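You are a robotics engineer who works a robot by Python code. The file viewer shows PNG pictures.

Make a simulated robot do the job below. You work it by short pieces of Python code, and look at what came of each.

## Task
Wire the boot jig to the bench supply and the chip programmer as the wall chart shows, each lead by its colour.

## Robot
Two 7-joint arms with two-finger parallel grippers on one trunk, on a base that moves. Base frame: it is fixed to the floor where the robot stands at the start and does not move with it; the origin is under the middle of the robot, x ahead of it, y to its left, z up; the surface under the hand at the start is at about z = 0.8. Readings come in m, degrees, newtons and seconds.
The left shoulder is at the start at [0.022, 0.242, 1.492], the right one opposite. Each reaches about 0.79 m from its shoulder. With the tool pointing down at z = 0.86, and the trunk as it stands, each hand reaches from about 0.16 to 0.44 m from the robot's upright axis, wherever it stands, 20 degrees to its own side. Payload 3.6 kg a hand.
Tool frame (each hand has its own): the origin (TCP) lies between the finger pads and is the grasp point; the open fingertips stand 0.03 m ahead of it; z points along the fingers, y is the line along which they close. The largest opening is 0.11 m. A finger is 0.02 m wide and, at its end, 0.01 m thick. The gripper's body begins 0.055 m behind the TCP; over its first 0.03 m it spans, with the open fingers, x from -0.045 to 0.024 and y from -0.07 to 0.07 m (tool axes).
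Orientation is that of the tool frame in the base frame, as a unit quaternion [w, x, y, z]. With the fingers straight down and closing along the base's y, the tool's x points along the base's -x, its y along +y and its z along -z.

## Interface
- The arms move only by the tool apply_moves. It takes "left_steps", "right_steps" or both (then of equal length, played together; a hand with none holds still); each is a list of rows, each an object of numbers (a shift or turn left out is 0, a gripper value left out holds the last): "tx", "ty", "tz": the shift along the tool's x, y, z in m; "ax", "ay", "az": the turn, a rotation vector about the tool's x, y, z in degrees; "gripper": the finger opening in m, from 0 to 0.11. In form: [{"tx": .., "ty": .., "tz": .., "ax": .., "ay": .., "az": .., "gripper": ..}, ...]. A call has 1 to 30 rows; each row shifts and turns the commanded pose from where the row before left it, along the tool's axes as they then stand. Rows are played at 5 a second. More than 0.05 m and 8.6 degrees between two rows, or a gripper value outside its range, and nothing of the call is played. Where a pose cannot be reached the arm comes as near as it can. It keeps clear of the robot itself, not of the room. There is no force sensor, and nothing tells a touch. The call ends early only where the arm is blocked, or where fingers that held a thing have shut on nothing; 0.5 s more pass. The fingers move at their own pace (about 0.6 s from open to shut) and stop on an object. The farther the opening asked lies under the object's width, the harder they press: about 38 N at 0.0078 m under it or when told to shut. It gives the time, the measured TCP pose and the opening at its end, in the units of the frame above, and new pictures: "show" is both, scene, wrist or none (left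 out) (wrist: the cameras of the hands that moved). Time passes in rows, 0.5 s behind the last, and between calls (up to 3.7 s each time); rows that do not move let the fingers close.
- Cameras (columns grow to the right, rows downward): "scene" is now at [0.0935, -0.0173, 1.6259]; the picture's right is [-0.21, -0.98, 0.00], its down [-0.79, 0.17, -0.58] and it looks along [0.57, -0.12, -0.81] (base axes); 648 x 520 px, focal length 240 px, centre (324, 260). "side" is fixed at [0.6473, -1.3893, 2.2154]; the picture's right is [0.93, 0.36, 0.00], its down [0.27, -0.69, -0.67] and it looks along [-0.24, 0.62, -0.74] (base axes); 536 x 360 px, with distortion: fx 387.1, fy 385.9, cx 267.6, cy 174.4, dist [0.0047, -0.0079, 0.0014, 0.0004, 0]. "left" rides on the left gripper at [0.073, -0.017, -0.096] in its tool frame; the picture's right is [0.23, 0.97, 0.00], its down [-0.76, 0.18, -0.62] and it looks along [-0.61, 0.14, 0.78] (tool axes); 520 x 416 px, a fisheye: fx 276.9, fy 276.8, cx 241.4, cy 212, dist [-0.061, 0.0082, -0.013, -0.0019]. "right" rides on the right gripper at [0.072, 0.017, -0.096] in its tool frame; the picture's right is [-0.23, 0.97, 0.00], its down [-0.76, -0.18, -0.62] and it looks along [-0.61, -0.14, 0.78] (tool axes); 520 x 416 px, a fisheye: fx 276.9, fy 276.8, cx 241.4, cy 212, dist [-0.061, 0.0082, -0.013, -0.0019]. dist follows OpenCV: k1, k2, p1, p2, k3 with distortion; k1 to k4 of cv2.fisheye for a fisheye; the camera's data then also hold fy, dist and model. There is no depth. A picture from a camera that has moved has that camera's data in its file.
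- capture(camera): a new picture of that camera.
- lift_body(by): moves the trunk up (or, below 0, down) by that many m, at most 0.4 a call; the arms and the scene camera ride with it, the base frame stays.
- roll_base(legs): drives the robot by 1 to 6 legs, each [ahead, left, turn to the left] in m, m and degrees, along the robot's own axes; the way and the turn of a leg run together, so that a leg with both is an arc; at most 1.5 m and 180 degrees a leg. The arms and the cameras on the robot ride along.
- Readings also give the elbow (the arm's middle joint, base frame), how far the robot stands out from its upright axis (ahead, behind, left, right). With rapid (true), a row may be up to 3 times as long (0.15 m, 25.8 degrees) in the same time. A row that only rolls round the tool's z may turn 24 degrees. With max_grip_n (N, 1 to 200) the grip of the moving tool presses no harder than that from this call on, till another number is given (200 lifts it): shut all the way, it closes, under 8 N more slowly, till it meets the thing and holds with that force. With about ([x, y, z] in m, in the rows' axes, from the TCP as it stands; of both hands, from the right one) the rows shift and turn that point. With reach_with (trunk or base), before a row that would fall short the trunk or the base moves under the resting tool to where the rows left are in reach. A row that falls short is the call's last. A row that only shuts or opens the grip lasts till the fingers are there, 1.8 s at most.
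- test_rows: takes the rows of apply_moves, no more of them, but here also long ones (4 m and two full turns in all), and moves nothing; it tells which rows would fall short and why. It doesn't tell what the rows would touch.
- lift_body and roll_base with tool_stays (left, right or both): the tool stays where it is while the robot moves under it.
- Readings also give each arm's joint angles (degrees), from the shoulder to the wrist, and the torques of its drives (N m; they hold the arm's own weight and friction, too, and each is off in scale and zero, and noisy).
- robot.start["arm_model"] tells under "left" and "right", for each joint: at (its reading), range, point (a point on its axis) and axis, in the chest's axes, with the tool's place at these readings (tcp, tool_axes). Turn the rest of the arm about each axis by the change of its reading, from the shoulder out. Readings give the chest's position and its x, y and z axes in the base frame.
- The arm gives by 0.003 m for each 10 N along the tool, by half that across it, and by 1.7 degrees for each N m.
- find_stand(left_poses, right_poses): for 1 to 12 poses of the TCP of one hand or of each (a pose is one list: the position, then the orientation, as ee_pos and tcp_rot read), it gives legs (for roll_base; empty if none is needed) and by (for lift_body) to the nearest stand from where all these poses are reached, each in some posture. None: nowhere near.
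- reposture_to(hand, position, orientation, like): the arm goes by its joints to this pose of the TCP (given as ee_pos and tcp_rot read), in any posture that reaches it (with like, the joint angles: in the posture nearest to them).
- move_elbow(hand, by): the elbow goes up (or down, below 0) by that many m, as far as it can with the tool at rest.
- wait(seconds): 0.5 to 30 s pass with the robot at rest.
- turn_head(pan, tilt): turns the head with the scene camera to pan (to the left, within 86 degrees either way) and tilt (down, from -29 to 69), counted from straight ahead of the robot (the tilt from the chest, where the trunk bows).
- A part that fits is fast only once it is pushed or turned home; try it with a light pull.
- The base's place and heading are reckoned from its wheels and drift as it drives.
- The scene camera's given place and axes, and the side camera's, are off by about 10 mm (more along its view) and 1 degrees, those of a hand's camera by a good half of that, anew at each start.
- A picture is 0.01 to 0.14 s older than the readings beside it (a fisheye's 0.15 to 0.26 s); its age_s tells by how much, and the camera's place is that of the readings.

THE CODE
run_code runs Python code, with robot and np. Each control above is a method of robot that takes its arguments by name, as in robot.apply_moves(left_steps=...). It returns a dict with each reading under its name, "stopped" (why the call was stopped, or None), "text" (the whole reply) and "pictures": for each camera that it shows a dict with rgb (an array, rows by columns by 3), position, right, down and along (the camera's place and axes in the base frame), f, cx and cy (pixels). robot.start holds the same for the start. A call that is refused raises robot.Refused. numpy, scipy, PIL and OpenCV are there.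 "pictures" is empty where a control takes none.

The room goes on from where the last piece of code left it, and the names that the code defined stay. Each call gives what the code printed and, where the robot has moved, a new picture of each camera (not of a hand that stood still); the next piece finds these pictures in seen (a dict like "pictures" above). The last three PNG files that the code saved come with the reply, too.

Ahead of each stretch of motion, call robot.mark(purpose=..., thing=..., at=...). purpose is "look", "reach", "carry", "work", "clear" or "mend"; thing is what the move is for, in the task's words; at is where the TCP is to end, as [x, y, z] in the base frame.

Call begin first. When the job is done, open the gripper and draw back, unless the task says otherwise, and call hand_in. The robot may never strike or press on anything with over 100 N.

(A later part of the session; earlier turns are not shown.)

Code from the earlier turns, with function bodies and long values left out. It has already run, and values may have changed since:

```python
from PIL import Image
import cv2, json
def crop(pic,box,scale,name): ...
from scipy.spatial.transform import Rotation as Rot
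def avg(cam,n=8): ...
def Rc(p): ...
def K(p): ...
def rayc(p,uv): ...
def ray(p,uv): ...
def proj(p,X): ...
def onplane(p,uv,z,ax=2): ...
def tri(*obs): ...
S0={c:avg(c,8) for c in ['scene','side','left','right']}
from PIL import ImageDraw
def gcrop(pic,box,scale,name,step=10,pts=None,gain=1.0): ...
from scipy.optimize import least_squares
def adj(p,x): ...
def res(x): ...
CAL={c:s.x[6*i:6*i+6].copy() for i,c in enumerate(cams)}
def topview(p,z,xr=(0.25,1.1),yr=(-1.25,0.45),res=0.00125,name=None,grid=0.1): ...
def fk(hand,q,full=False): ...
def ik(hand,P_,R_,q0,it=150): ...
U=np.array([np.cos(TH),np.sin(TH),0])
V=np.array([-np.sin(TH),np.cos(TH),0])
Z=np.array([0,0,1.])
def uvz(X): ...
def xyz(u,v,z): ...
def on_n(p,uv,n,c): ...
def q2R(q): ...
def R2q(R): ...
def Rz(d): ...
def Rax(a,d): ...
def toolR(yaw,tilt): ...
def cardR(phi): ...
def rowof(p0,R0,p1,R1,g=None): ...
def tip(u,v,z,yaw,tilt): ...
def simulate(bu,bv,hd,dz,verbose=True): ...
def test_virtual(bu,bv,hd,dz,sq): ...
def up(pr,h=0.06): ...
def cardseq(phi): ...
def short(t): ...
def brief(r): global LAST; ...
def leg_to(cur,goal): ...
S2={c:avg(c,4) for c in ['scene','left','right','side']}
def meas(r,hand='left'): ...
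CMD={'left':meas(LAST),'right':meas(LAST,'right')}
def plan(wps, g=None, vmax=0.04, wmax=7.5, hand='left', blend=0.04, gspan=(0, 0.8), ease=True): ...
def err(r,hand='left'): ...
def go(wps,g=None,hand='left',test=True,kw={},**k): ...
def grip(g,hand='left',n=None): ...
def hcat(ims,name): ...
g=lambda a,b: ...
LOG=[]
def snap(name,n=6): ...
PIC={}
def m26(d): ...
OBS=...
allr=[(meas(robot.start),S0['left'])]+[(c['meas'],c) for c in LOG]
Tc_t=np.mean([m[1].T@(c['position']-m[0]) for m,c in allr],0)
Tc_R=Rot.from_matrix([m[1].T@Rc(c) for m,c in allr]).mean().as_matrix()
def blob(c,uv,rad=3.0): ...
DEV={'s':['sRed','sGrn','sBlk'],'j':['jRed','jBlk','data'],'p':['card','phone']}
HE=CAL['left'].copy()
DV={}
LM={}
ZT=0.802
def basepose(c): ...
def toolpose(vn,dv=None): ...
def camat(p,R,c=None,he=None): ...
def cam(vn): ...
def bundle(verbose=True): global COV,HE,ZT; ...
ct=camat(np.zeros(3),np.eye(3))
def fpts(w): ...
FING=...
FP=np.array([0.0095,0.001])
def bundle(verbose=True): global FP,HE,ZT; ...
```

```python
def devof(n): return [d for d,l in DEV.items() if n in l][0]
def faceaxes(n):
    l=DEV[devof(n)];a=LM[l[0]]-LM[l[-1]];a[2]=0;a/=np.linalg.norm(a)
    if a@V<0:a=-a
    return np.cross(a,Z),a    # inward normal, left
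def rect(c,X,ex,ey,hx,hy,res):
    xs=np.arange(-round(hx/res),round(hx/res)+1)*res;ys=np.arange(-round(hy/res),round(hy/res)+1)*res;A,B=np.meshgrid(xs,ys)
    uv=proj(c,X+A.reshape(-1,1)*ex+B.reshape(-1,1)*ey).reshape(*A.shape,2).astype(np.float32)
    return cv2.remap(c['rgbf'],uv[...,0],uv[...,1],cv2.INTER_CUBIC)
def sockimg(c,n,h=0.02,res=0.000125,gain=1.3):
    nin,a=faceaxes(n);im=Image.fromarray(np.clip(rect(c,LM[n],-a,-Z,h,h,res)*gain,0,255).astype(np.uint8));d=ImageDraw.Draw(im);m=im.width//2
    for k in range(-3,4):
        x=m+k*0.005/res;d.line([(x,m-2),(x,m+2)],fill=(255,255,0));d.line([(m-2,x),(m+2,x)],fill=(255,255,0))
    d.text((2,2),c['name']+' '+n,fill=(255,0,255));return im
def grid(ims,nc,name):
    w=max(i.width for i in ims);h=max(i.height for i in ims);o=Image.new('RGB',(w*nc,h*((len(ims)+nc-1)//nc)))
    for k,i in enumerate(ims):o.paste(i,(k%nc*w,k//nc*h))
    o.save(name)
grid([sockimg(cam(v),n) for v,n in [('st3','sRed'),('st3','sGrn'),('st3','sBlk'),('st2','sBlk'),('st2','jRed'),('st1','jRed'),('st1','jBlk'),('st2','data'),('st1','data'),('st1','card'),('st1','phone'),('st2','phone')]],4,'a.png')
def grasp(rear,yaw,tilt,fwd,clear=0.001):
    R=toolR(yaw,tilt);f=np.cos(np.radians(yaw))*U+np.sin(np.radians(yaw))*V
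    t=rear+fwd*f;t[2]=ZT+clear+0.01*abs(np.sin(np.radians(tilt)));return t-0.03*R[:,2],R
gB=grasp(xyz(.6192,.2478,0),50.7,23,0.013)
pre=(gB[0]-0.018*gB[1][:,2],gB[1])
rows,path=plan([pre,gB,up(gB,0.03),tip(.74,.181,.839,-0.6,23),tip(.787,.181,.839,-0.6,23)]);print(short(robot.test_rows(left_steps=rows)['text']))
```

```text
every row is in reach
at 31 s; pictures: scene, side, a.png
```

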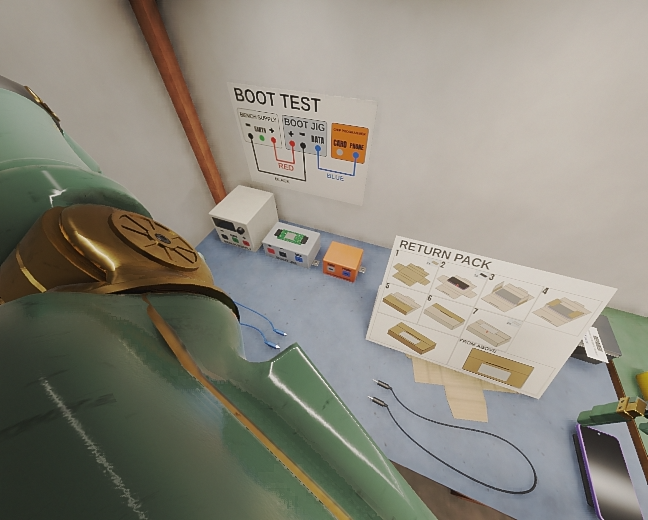

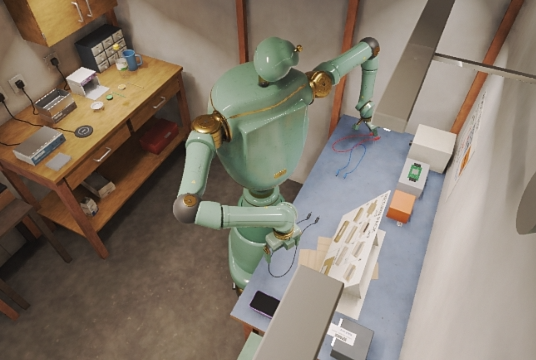

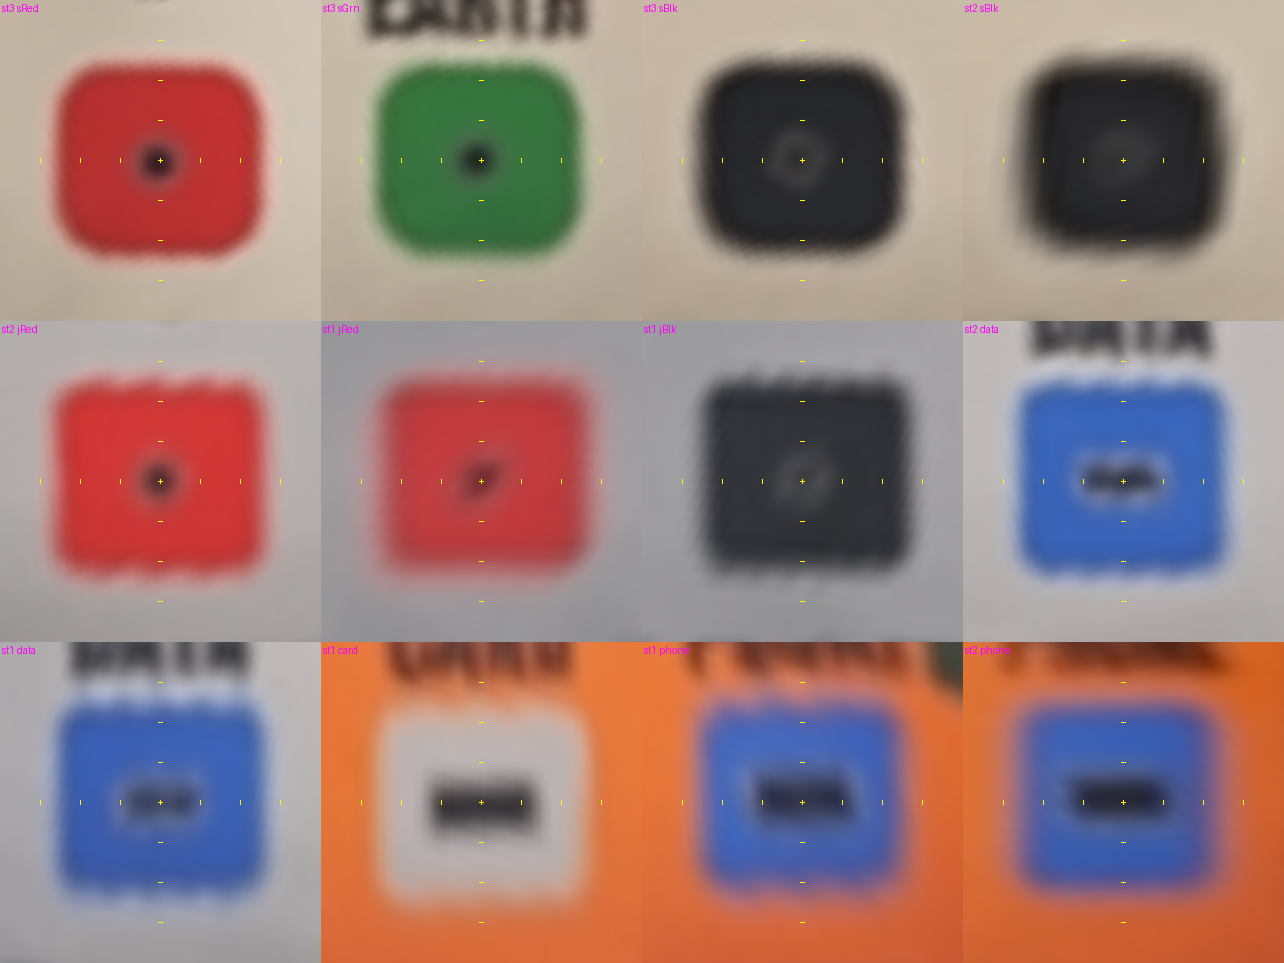

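```python
robot.mark(purpose='reach',thing='red lead, first plug',at=gB[0].tolist())
r=go([pre],0.026,vmax=0.03);c=snap('preB')
def fingermask(c,w):
    ct=camat(np.zeros(3),np.eye(3));m=np.zeros((416,520),np.uint8)
    for s in (-1,1):
        for z0,z1,t,hx in ((0.031,0.005,0.0115,0.011),(0.009,-0.06,0.021,0.013)):
            P_=[[x,s*y,z] for x in (-hx,hx) for y in (w/2-0.0005,w/2+t) for z in (z0,(z0+z1)/2,z1)]
            cv2.fillConvexPoly(m,cv2.convexHull(proj(ct,P_).astype(np.int32)),1)
    cv2.fillPoly(m,[np.array([(0,300),(48,236),(150,256),(300,279),(425,288),(445,416),(0,416)])],1)
    yy,xx=np.mgrid[:416,:520];m[np.hypot(xx-241.4,yy-212)>272]=1
    return cv2.dilate(m,np.ones((3,3),np.uint8))
def sockfit(c,n,mask):
    # edges of the coloured 26 x 24 mm field in the straightened picture
    nin,a=faceaxes(n);X=LM[n].copy();res=0.0002;cm=dict(c);cm['rgbf']=(1-mask).astype(np.float32)
    for it in range(3):
        im=rect(c,X,-a,-Z,0.018,0.018,res);ok=rect(cm,X,-a,-Z,0.018,0.018,res)>0.99;m=90;es={}
        for key,(ax,sg,half) in dict(r=(1,1,0.013),l=(1,-1,0.013),b=(0,1,0.012),t=(0,-1,0.012)).items():
            t=np.arange(round((half-0.0026)/res),round((half+0.0026)/res)+1);ii=m+sg*t
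            pr=im[m-28:m+29][:,ii] if ax==1 else im[ii][:,m-28:m+29].transpose(1,0,2);o_=(ok[m-28:m+29][:,ii] if ax==1 else ok[ii][:,m-28:m+29].T).all(1)
            if o_.sum()<20:continue
            pr=pr[o_].mean(0);d=pr[-3:].mean(0)-pr[:3].mean(0)
            if np.linalg.norm(d)<35:continue
            s_=(pr-pr[:3].mean(0))@d/(d@d);es[key]=(t[-1]+0.5-s_.sum())*res-half
        if len(es)<4:return None,es
        X=X-a*(es['r']-es['l'])/2-Z*(es['b']-es['t'])/2
    return tuple(proj(c,X)[0]),es
def pnp(vn):
    k=list(OBS[vn]);X=np.array([LM[n] for n in k]);uv=np.array([OBS[vn][n] for n in k])
    f=lambda d:np.r_[((proj(camat(*toolpose(vn,d),PIC[vn]),X)-uv)/0.3).ravel(),d[:3]/0.0006,np.degrees(d[3:])/0.12]
    s=least_squares(f,DV.get(vn,np.zeros(6)),loss='cauchy',f_scale=2,x_scale=0.001);DV[vn]=s.x
    return dict(zip(k,np.linalg.norm(proj(cam(vn),X)-uv,axis=1)))
def specks(c,mask):
    im=c['rgbf'];g0=im.mean(2);g=cv2.GaussianBlur(g0,(0,0),1.0)-cv2.GaussianBlur(g0,(0,0),4.0)
    med=cv2.medianBlur(c['rgb'],11).astype(np.float32);rough=np.abs(cv2.GaussianBlur(im,(0,0),0.8)-med).max(2)
    gm=np.hypot(cv2.Sobel(med,cv2.CV_32F,1,0),cv2.Sobel(med,cv2.CV_32F,0,1)).max(2)/8
    mn=(g==cv2.erode(g,np.ones((7,7))))&(g<-4.5)&(cv2.dilate(mask,np.ones((11,11),np.uint8))==0);out=[]
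    yy,xx=np.mgrid[-8:9,-8:9];ring=(np.hypot(xx,yy)>5.5)&(np.hypot(xx,yy)<8.5)
    for v,u in zip(*np.nonzero(mn)):
        if not(8<=u<511 and 8<=v<400):continue
        if rough[v-8:v+9,u-8:u+9][ring].max()>8 or gm[v-8:v+9,u-8:u+9].max()>3.5 or med[v,u,2]-med[v,u,0]<3:continue
        gx=(g[v,u+1]-g[v,u-1])/2;gy=(g[v+1,u]-g[v-1,u])/2;hxx=g[v,u+1]+g[v,u-1]-2*g[v,u];hyy=g[v+1,u]+g[v-1,u]-2*g[v,u];hxy=(g[v+1,u+1]+g[v-1,u-1]-g[v+1,u-1]-g[v-1,u+1])/4
        d=-np.linalg.solve([[hxx,hxy],[hxy,hyy]],[gx,gy])
        if np.abs(d).max()<1:out.append((u+d[0],v+d[1]))
    return np.array(out).reshape(-1,2)
def track(vn,extra=None,skip=()):
    c=PIC[vn];mask=fingermask(c,c['r']['left_width'])
    if extra is not None:mask=mask|extra
    c['mask']=mask;sp=c['sp']=specks(c,mask)
    for tol in (3.0,1.3):
        q=cam(vn);ob={k:v for k,v in OBS.get(vn,{}).items() if 'tab' in k}
        for n,X in LM.items():
            if (X-q['position'])@q['along']/np.linalg.norm(X-q['position'])<0.5 or n in skip:continue
            if n.startswith('t_') and len(sp):
                d=np.linalg.norm(sp-proj(q,X),axis=1)
                if d.min()<tol:ob[n]=tuple(sp[d.argmin()])
            elif any(n in l for l in DEV.values()):
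                uv,es=sockfit(q,n,mask)
                if uv is not None and abs(es['r']+es['l'])<0.0015 and abs(es['t']+es['b'])<0.0015:ob[n]=uv
        if not ob: print(vn,'nothing tracked');return
        OBS[vn]=ob;e=pnp(vn)
    for n in e:
        if e[n]>1.5:OBS[vn].pop(n)
    # new specks shared with earlier views
    def free(v):
        used=np.array(list(OBS[v].values()));s_=np.array([p for p in PIC[v]['sp'] if np.linalg.norm(used-p,axis=1).min()>2]).reshape(-1,2)
        return s_,(onplane(cam(v),s_,ZT) if len(s_) else np.zeros((0,3)))
    for v in list(OBS):
        if v==vn or 'sp' not in PIC[v]:continue
        s1,X1=free(vn);s2,X2=free(v)
        for a,Xa in zip(s1,X1):
            if not len(s2):break
            d=np.linalg.norm(X2-Xa,axis=1);uu=uvz(Xa)
            if d.min()<0.002 and 0.4<uu[0]<0.85 and uu[1]<0.37 and min(np.linalg.norm(Xa-X) for X in LM.values())>0.004:
                n='t_%d'%len(LM);LM[n]=Xa;OBS[vn][n]=tuple(a);OBS[v][n]=tuple(s2[d.argmin()])
    print(vn,'tracked',len(OBS[vn]),[n for n in OBS[vn] if not n.startswith('t_')])
for v in ('st1','st2','st3','preB'):track(v)
o=bundle()
def poserr(vn):
    p,R=toolpose(vn);pc,Rcm=PIC[vn]['cmd'];return p-pc,Rot.from_matrix(R@Rcm.T).as_rotvec()
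for v in OBS: e=poserr(v);print(v,uvz(e[0])*1e3,uvz(np.degrees(e[1])))
def banana(rear,f,L=0.028,rb=0.006,Lp=0.012,rp=0.002):
    a=np.cross(Z,f);a/=np.linalg.norm(a);b=np.cross(f,a);t=np.linspace(0,2*np.pi,25)[:,None]
    ring=lambda s,r_:rear+s*f+r_*(np.cos(t)*a+np.sin(t)*b)
    return [ring(0,rb),ring(L,rb),ring(-0.01,0.0027),ring(L+Lp,rp),np.array([rear-0.01*f,rear+(L+Lp)*f])]
def overlay(c,curves,box,scale,gain=1.3,name='tmp.png'):
    im=gcrop(c,box,scale,'/tmp/t.png',10,None,gain);d=ImageDraw.Draw(im)
    for cv in curves:
        uv=(proj(c,cv)-np.array(box[:2])+0.5)*scale;d.line([tuple(p) for p in uv],fill=(0,255,255))
    if name!='tmp.png':im.save(name)
    return im
def dirv(yaw,pitch=0): return np.cos(np.radians(pitch))*(np.cos(np.radians(yaw))*U+np.sin(np.radians(yaw))*V)+np.sin(np.radians(pitch))*Z
overlay(cam('preB'),banana(xyz(.6192,.2478,ZT+.006),dirv(50.7))+banana(xyz(.5889,.2733,ZT+.006),dirv(51.3)),(200,100,345,200),9,name='a.png')
gcrop(c,(0,0,520,300),2.6,'b.png',20,list(OBS['preB'].values()))
```

```text
stopped None t 32.3
  left_ee_pos [0.6363, 0.1875, 0.8464]
  left_tcp_rot [0.184, -0.382, 0.902, 0.076]
  left_width 0.0276
  left_joint angles [33.2, 95.1, -112.8, 92.3, 11.4, -23.6, 167.8]
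  left_joint torques [1.49, 12.95, -0.09, -2.83, 0.13, -0.46, 0.21]
  left_elbow [0.5317, 0.1239, 1.3066]
  robot x, y, heading [0.1856, -0.3169, -35.2]
  chest position [0.2084, -0.3289, 1.3127]
  rows 4 tcp uvz [0.618  0.2412 0.8464] err mm/deg [ 2.404  -2.1809 -2.0016] [-0.1453 -0.1383  0.0651]
st1 tracked 10 ['ptabL', 'card', 'data', 'jBlk', 'jRed', 'phone']
st2 tracked 16 ['ptabL', 'jtabL', 'card', 'data', 'jRed', 'phone', 'sBlk']
st3 tracked 11 ['jtabL', 'sBlk', 'sGrn', 'sRed']
preB tracked 11 []
HE mm [-0.9637  0.8157  0.8553] +- [0.3474 0.4419 0.558 ] deg [-0.2584  0.4147  0.0267] ZT 0.7990 +- 0.0010 FP [0.0096 0.0009]
finger rms 0.19265496686906378
st1 10 [ 0.  -0.2 -0. ] [-0.04  0.02 -0.  ] rms 0.10 {}
st2 18 [-0.4  0.2 -0.2] [ 0.05 -0.02  0.06] rms 0.12 {}
st3 20 [ 0.4 -0.1  0. ] [-0.14 -0.17  0.11] rms 0.09 {}
preB 11 [-0.1  0.1  0.2] [ 0.09  0.22 -0.14] rms 0.07 {}
{'sRed': [0.7991, 0.1818, 0.8392], 'sGrn': [0.8001, 0.2268, 0.8391], 'sBlk': [0.8011, 0.2719, 0.8392], 'jRed': [0.7966, 0.0811, 0.8391], 'jBlk': [0.7954, 0.0362, 0.8391], 'data': [0.7939, -0.0239, 0.8391], 'card': [0.7917, -0.1381, 0.8388], 'phone': [0.79, -0.1899, 0.8389]}
st1 [ 0.8682 -0.1263  0.1219] [-0.3245 -0.1053  0.1179]
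st2 [-0.2625 -1.721  -0.2161] [-0.3333  0.1488  0.0171]
st3 [-0.0768 -1.7021 -1.2087] [-0.1618 -0.0497 -0.0907]
preB [ 1.5478 -1.3708 -1.6966] [-0.0276  0.0216 -0.0686]
at 32 s; pictures: scene, left, side, t.png, a.png, b.png
```

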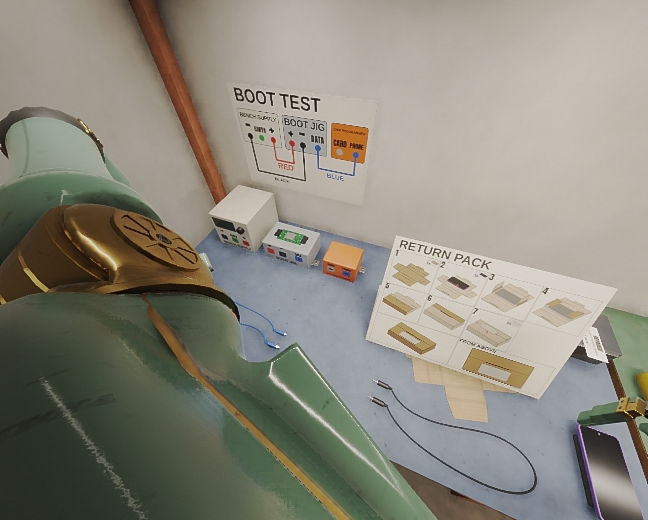

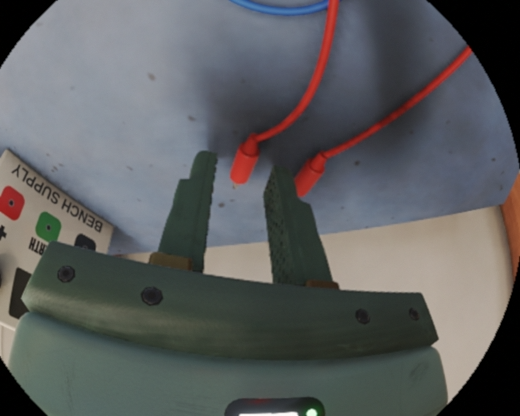

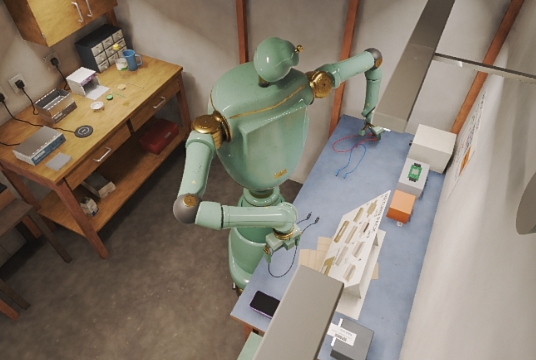

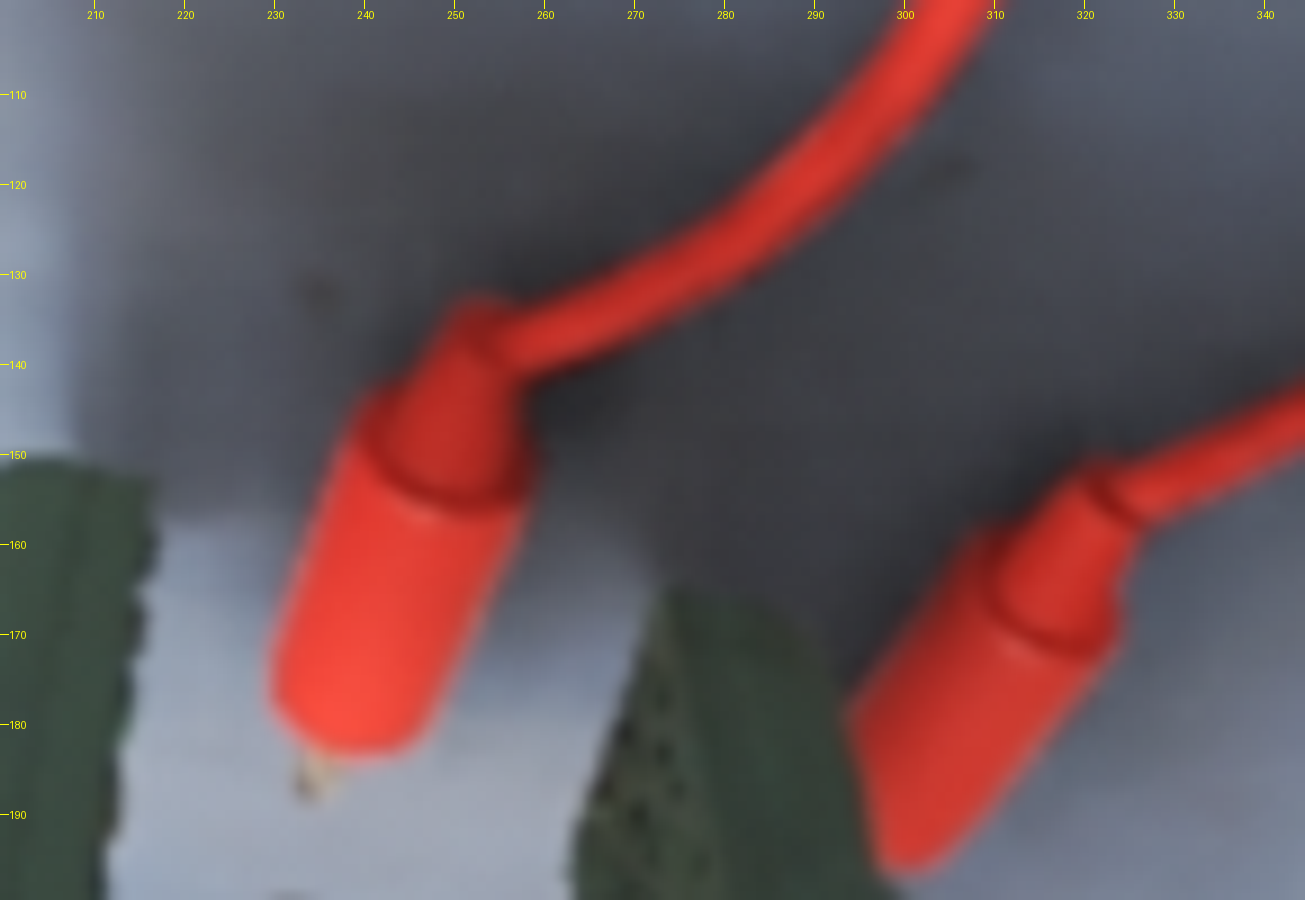

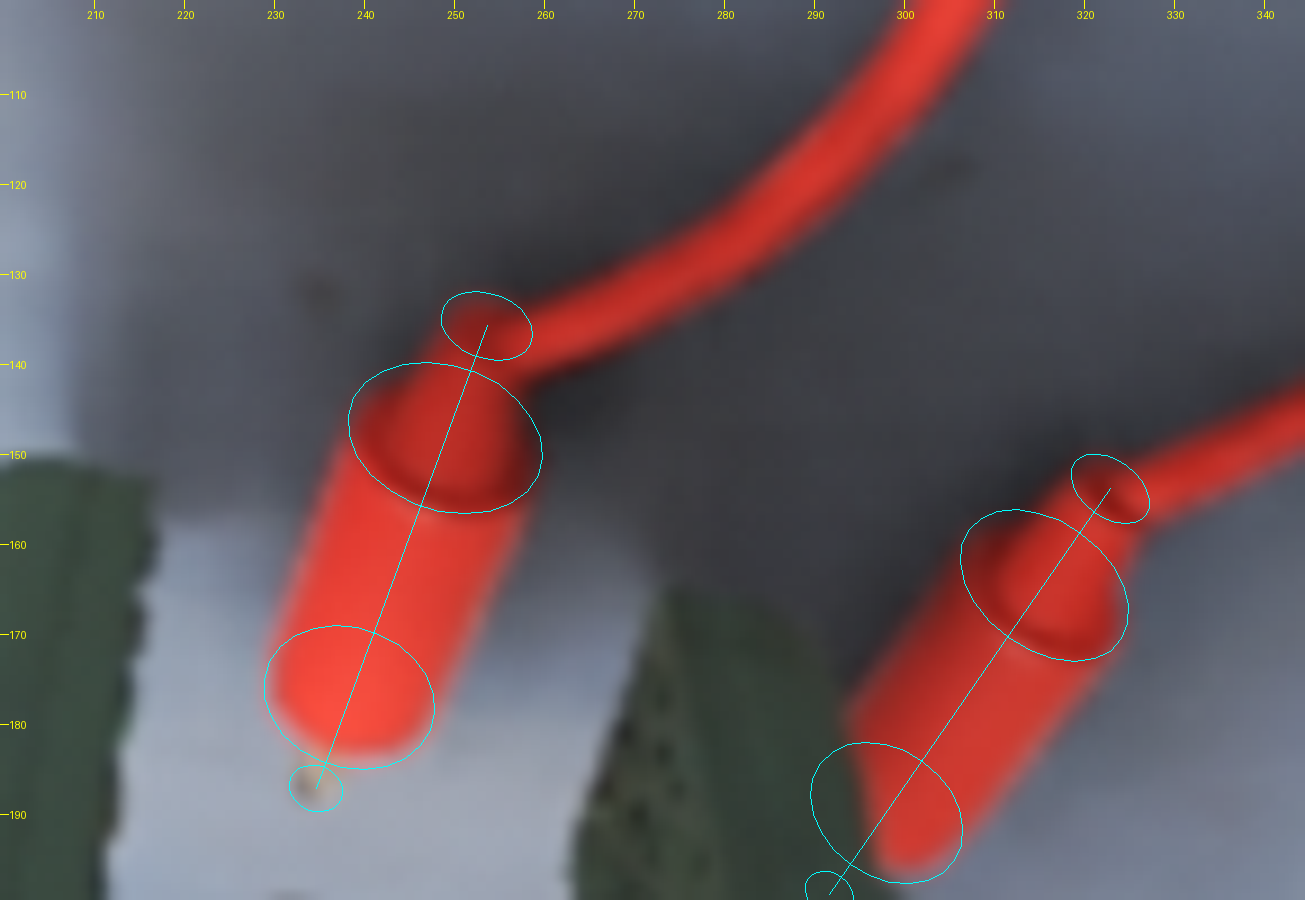

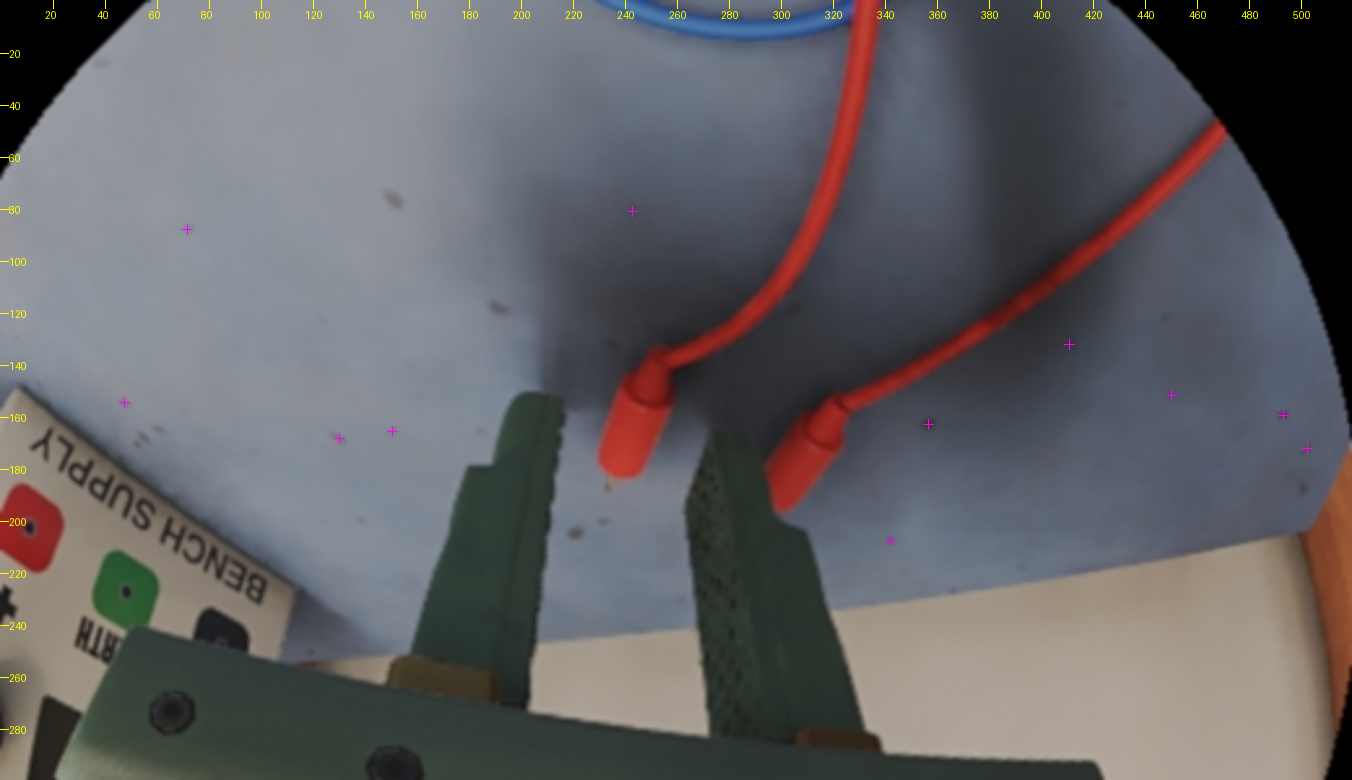

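```python
def gcrop(pic,box,scale,name=None,step=10,pts=None,gain=1.0):
    a=np.clip(np.asarray(pic.get('rgbf',pic['rgb']),dtype=np.float32)*gain,0,255).astype(np.uint8)
    im=Image.fromarray(a).crop(box)
    im=im.resize((int(im.width*scale),int(im.height*scale)),Image.BICUBIC); d=ImageDraw.Draw(im)
    for u in range((box[0]//step+1)*step,box[2],step):
        x=(u-box[0]+0.5)*scale; d.line([(x,0),(x,8)],fill=(255,255,0)); d.text((x-8,9),str(u),fill=(255,255,0))
    for v in range((box[1]//step+1)*step,box[3],step):
        y=(v-box[1]+0.5)*scale; d.line([(0,y),(8,y)],fill=(255,255,0)); d.text((9,y-5),str(v),fill=(255,255,0))
    if pts is not None:
        for u,v in pts:
            x=(u-box[0]+0.5)*scale;y=(v-box[1]+0.5)*scale
            d.line([(x-5,y),(x+5,y)],fill=(255,0,255)); d.line([(x,y-5),(x,y+5)],fill=(255,0,255))
    if name and not name.startswith('/tmp'): im.save(name)
    return im
def specks(c,mask):
    im=c['rgbf'];g0=np.log(im.mean(2)+10)*150;g=cv2.GaussianBlur(g0,(0,0),1.3)-cv2.GaussianBlur(g0,(0,0),4.0)
    med=cv2.medianBlur(c['rgb'],17).astype(np.float32);rough=np.abs(cv2.GaussianBlur(im,(0,0),0.8)-med).max(2)
    gm=np.hypot(cv2.Sobel(med,cv2.CV_32F,1,0),cv2.Sobel(med,cv2.CV_32F,0,1)).max(2)/8
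    mn=(g==cv2.erode(g,np.ones((7,7))))&(g<-4.0)&(cv2.dilate(mask,np.ones((11,11),np.uint8))==0);out=[]
    yy,xx=np.mgrid[-8:9,-8:9];ring=(np.hypot(xx,yy)>6.5)&(np.hypot(xx,yy)<8.5)
    for v,u in zip(*np.nonzero(mn)):
        if not(8<=u<511 and 8<=v<400):continue
        if rough[v-8:v+9,u-8:u+9][ring].max()>9 or gm[v-7:v+8,u-7:u+8].max()>3.5 or med[v,u,2]-med[v,u,0]<1:continue
        gx=(g[v,u+1]-g[v,u-1])/2;gy=(g[v+1,u]-g[v-1,u])/2;hxx=g[v,u+1]+g[v,u-1]-2*g[v,u];hyy=g[v+1,u]+g[v-1,u]-2*g[v,u];hxy=(g[v+1,u+1]+g[v-1,u-1]-g[v+1,u-1]-g[v-1,u+1])/4
        d=-np.linalg.solve([[hxx,hxy],[hxy,hyy]],[gx,gy])
        if np.abs(d).max()<1:out.append((u+d[0],v+d[1]))
    return np.array(out).reshape(-1,2)
print(sockfit(cam('preB'),'sGrn',PIC['preB']['mask']),proj(cam('preB'),LM['sGrn']))
for v in ('st1','st2','st3','preB'):track(v)
o=bundle()
def corr(pose,vn):
    e=poserr(vn);return pose[0]-e[0],Rot.from_rotvec(-e[1]).as_matrix()@pose[1]
rear=onplane(cam('preB'),(248.9,148.5),ZT+0.006)[0];print(uvz(rear))
gB=grasp(rear,50.7,23,0.013)
r=go([corr(gB,'preB')],vmax=0.012);c=snap('atB');track('atB');print('off grasp',uvz(toolpose('atB')[0]-gB[0])*1e3)
r=grip(0.0);c=snap('gripB');track('gripB')
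hcat([overlay(cam(v),banana(rear,dirv(50.7)),(210,125,285,215),9) for v in ('atB','gripB')],'a.png')
```

```text
(None, {'r': np.float64(-0.0002555011749267571), 'l': np.float64(0.0001169219970703142), 'b': np.float64(-0.00013951835632324168)}) [[ 47.8729 227.0471]]
st1 tracked 10 ['ptabL', 'card', 'data', 'jBlk', 'jRed', 'phone']
st2 tracked 17 ['ptabL', 'jtabL', 'card', 'data', 'jRed', 'phone', 'sBlk']
st3 tracked 19 ['jtabL', 'sBlk', 'sGrn', 'sRed']
preB tracked 15 []
HE mm [-0.9791  0.8865  0.9016] +- [0.3597 0.4407 0.5573] deg [-0.2285  0.4202  0.0301] ZT 0.7990 +- 0.0010 FP [0.0096 0.0009]
finger rms 0.19260066073631463
st1 10 [ 0.  -0.2 -0.1] [-0.04  0.02 -0.01] rms 0.10 {}
st2 17 [-0.3  0.2 -0.1] [ 0.05 -0.01  0.04] rms 0.11 {}
st3 20 [ 0.4 -0.   0. ] [-0.14 -0.17  0.14] rms 0.08 {}
preB 15 [-0.1  0.   0.2] [ 0.1   0.21 -0.13] rms 0.07 {}
{'sRed': [0.7999, 0.1821, 0.8388], 'sGrn': [0.8008, 0.2272, 0.8388], 'sBlk': [0.8017, 0.2723, 0.8388], 'jRed': [0.7966, 0.0811, 0.839], 'jBlk': [0.7954, 0.0361, 0.839], 'data': [0.7938, -0.0239, 0.839], 'card': [0.7917, -0.1381, 0.8387], 'phone': [0.79, -0.19, 0.8387]}
[0.6194 0.2482 0.805 ]
stopped None t 33.3
  left_ee_pos [0.6382, 0.1952, 0.8306]
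  left_tcp_rot [0.184, -0.383, 0.902, 0.075]
  left_width 0.0276
  left_joint angles [33.1, 92.0, -114.9, 87.8, 6.5, -21.6, 173.4]
  left_joint torques [0.76, 12.21, -0.21, -3.21, 0.16, -0.34, 0.1]
  left_elbow [0.5362, 0.1157, 1.2906]
  robot x, y, heading [0.1856, -0.3169, -35.2]
  chest position [0.2083, -0.3289, 1.3127]
  rows 3 tcp uvz [0.6192 0.249  0.8306] err mm/deg [ 0.4531 -1.5591 -2.5872] [-0.2784 -0.1889  0.0904]
atB tracked 15 []
off grasp [-1.2254  0.0009  0.3973]
stopped None t 33.9
  left_ee_pos [0.6382, 0.1952, 0.8305]
  left_tcp_rot [0.184, -0.382, 0.902, 0.076]
  left_width 0.0103
  left_joint angles [33.1, 91.9, -114.9, 87.8, 6.7, -21.6, 173.1]
  left_joint torques [1.32, 12.45, 0.04, -2.81, 0.14, -0.34, 0.16]
  left_elbow [0.5362, 0.1157, 1.2906]
  robot x, y, heading [0.1856, -0.3169, -35.2]
  chest position [0.2082, -0.3289, 1.3127]
  err [ 0.4531 -1.5591 -2.6872] [-0.159  -0.1259  0.008 ]
gripB tracked 15 []
at 34 s; pictures: scene, left, side, a.png
```

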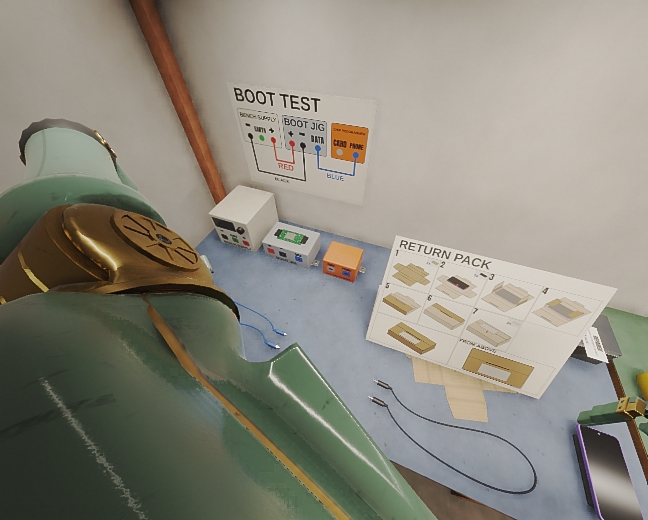

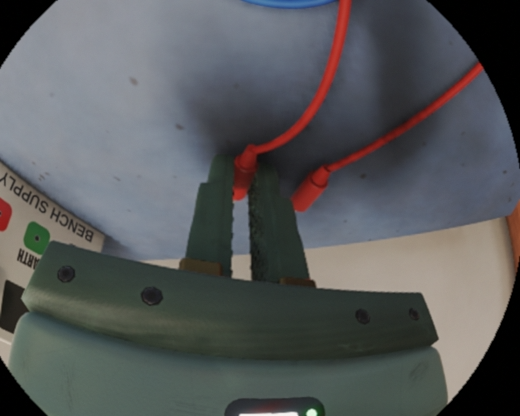

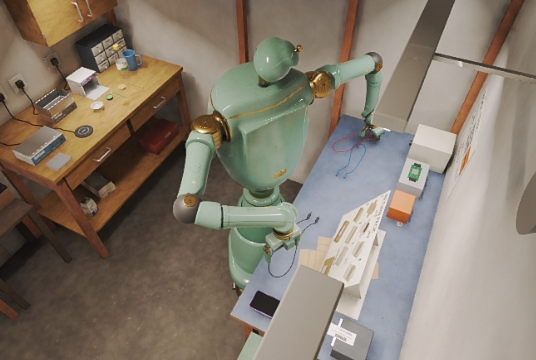

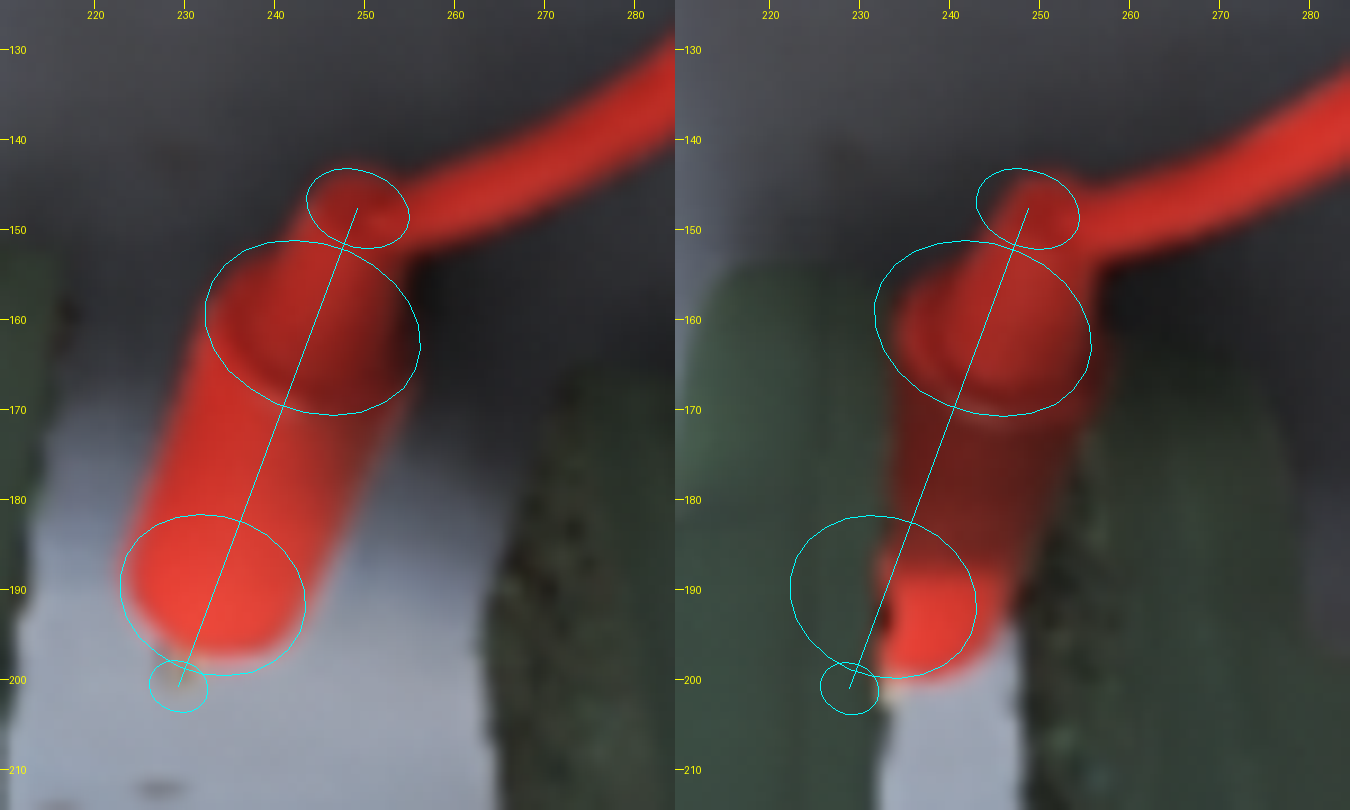

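```python
o=bundle()
rear=onplane(cam('preB'),(248.9,148.5),ZT+0.006)[0]
p,R=toolpose('gripB');HB_rear=R.T@(rear-p);HB_f=R.T@dirv(50.7);print(HB_rear,HB_f)
HB_rear[1]=0;HB_f[1]=0;HB_f/=np.linalg.norm(HB_f)
HOLD=dict(tip=HB_rear+0.0385*HB_f,f=HB_f)
FYAW={'s':-1.0,'j':-1.45,'p':-2.0}
def insert_pose(n,gap,dv=0,dz=0):
    # pose that puts the held plug's tip `gap` in front of socket n, square to the face
    nin=dirv(FYAW[devof(n)]);a=np.cross(Z,nin);f=HOLD['f'];y=HOLD.get('y',np.array([0,1.,0]));y=y-(y@f)*f;y/=np.linalg.norm(y)
    R=np.c_[nin,a,Z]@np.c_[f,y,np.cross(f,y)].T
    return LM[n]-gap*nin+dv*a+dz*Z-R@HOLD['tip'],R
def tiperr(vn,n):
    p,R=toolpose(vn);nin=dirv(FYAW[devof(n)]);a=np.cross(Z,nin);d=p+R@HOLD['tip']-LM[n];f=R@HOLD['f'];y=R@HOLD.get('y',np.array([0,1.,0]))
    print(vn,'tip in %.1f left %.2f up %.2f mm; yaw %.2f pitch %.2f roll %.2f'%(d@nin*1e3,d@a*1e3,d[2]*1e3,np.degrees(f@a),np.degrees(f[2]),np.degrees(y[2])))
robot.mark(purpose='carry',thing='red lead, to the bench supply + socket',at=insert_pose('sRed',0.002)[0].tolist())
P1=insert_pose('sRed',0.02)
r=go([up(CMD['left'],0.035),up(insert_pose('sRed',0.05),0.003),P1],vmax=0.03,blend=0.02);c=snap('B1');track('B1');o=bundle();tiperr('B1','sRed')
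def heldov(vn,box=(210,125,285,235),s=8,gain=1.3):
    p,R=toolpose(vn);return overlay(cam(vn),banana(p+R@(HOLD['tip']-0.0385*HOLD['f']),R@HOLD['f'],0.0265),box,s,gain)
hcat([heldov('gripB'),heldov('B1')],'a.png');gcrop(c,(0,0,520,300),2.6,'b.png',20,list(OBS['B1'].values()))
```

```text
HE mm [-0.9237  0.9174  0.9428] +- [0.3286 0.3875 0.5391] deg [-0.2152  0.4014  0.0118] ZT 0.7988 +- 0.0008 FP [0.0096 0.0009]
finger rms 0.19386739313489687
st3 20 [ 0.5 -0.  -0. ] [-0.12 -0.12  0.08] rms 0.11 {}
preB 18 [-0.   0.   0.1] [ 0.11  0.27 -0.19] rms 0.10 {}
atB 16 [-0.1 -0.3  0.4] [ 0.   -0.01  0.02] rms 0.11 {}
gripB 15 [ 0.   0.3 -0.2] [-0.02 -0.06  0.05] rms 0.09 {}
{'sRed': [0.7995, 0.1819, 0.8388], 'sGrn': [0.8004, 0.2269, 0.8387], 'sBlk': [0.8014, 0.2719, 0.8388], 'jRed': [0.7966, 0.0811, 0.8388], 'jBlk': [0.7955, 0.0361, 0.8388], 'data': [0.7939, -0.024, 0.8388], 'card': [0.7918, -0.1383, 0.8386], 'phone': [0.7901, -0.1902, 0.8386]}
[ 0.0112 -0.0011  0.024 ] [-0.9202 -0.0012  0.3915]
stopped stopped in row 5 (left hand): the held thing left the tool; the commanded pose is now the measured one t 35.4
  left_ee_pos [0.6695, 0.1688, 0.8685]
  left_tcp_rot [0.192, -0.232, 0.953, 0.044]
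  left_width 0.0
  left_joint angles [33.1, 98.6, -108.0, 93.4, 2.9, -17.6, 153.5]
  left_joint torques [1.78, 12.78, 0.54, -3.41, 0.1, -0.29, 0.18]
  left_elbow [0.5279, 0.1255, 1.3227]
  robot x, y, heading [0.1856, -0.3169, -35.2]
  chest position [0.2082, -0.3289, 1.3127]
  rows 11 tcp uvz [0.6526 0.2254 0.8685] err mm/deg [-89.3012  42.5138   3.301 ] [-0.3851  0.2513 33.203 ]
time: 35.4
left_ee_pos: [0.6695, 0.1688, 0.8685]
left_tcp_rot: [0.192, -0.232, 0.953, 0.044]
left_width: 0.0
left_joint angles: [33.1, 98.6, -108.0, 93.4, 2.9, -17.6, 153.5]
left_joint torques: [1.78, 12.78, 0.54, -3.41, 0.1, -0.29, 0.18]
left_elbow: [0.5279, 0.1255, 1.3227]
right_ee_pos: [0.4305, -0.7285, 1.0387]
right_tcp_rot: [-0.001, 0.299, 0.954, 0.0]
right_width: 0.1098
right_joint angles: [90.6, 44.7, -101.4, 107.7, -123.8, 93.2, -144.0]
right_joint torques: [15.52, -0.99, 6.96, 0.44, -0.08, 0.08, 0.3]
right_elbow: [0.1696, -0.8434, 1.2979]
left joints allow a turn about the tool's z of: [360.0, -80.0]
trunk travel left (down, up): [-0.425, 0.338]
robot x, y, heading: [0.1856, -0.3169, -35.2]
stands out: [0.49, 0.315, 0.699, 0.509]
chest position: [0.2082, -0.3289, 1.3127]
chest axes: [[0.8194, -0.5701, -0.059], [0.5711, 0.8209, -0.0001], [0.0485, -0.0336, 0.9983]]
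head pan, tilt: [50.1, 49.9]
stopped in row 5 (left hand): the held thing left the tool; the commanded pose is now the measured one
B1 tracked 15 ['sGrn', 'sRed']
HE mm [-1.0339  0.963   1.0273] +- [0.2975 0.3452 0.5297] deg [-0.1924  0.4403  0.0351] ZT 0.7989 +- 0.0008 FP [0.0096 0.0008]
finger rms 0.1944301869745697
preB 18 [-0.1  0.   0.2] [ 0.07  0.27 -0.23] rms 0.11 {}
atB 16 [-0.2 -0.3  0.5] [-0.03 -0.01 -0.02] rms 0.12 {}
gripB 15 [-0.1  0.3 -0. ] [-0.06 -0.06  0.01] rms 0.11 {}
B1 15 [ 0.3 -0.  -0.6] [0.36 0.01 0.21] rms 0.13 {}
{'sRed': [0.7993, 0.1817, 0.8389], 'sGrn': [0.8002, 0.2266, 0.8389], 'sBlk': [0.801, 0.2717, 0.8389], 'jRed': [0.7966, 0.0811, 0.8389], 'jBlk': [0.7954, 0.0361, 0.8389], 'data': [0.7939, -0.024, 0.8389], 'card': [0.7916, -0.1381, 0.8387], 'phone': [0.79, -0.19, 0.8387]}
B1 tip in -116.5 left 61.73 up 2.25 mm; yaw 31.58 pitch -0.10 roll 0.04
at 35 s; pictures: scene, left, side, a.png, b.png
```

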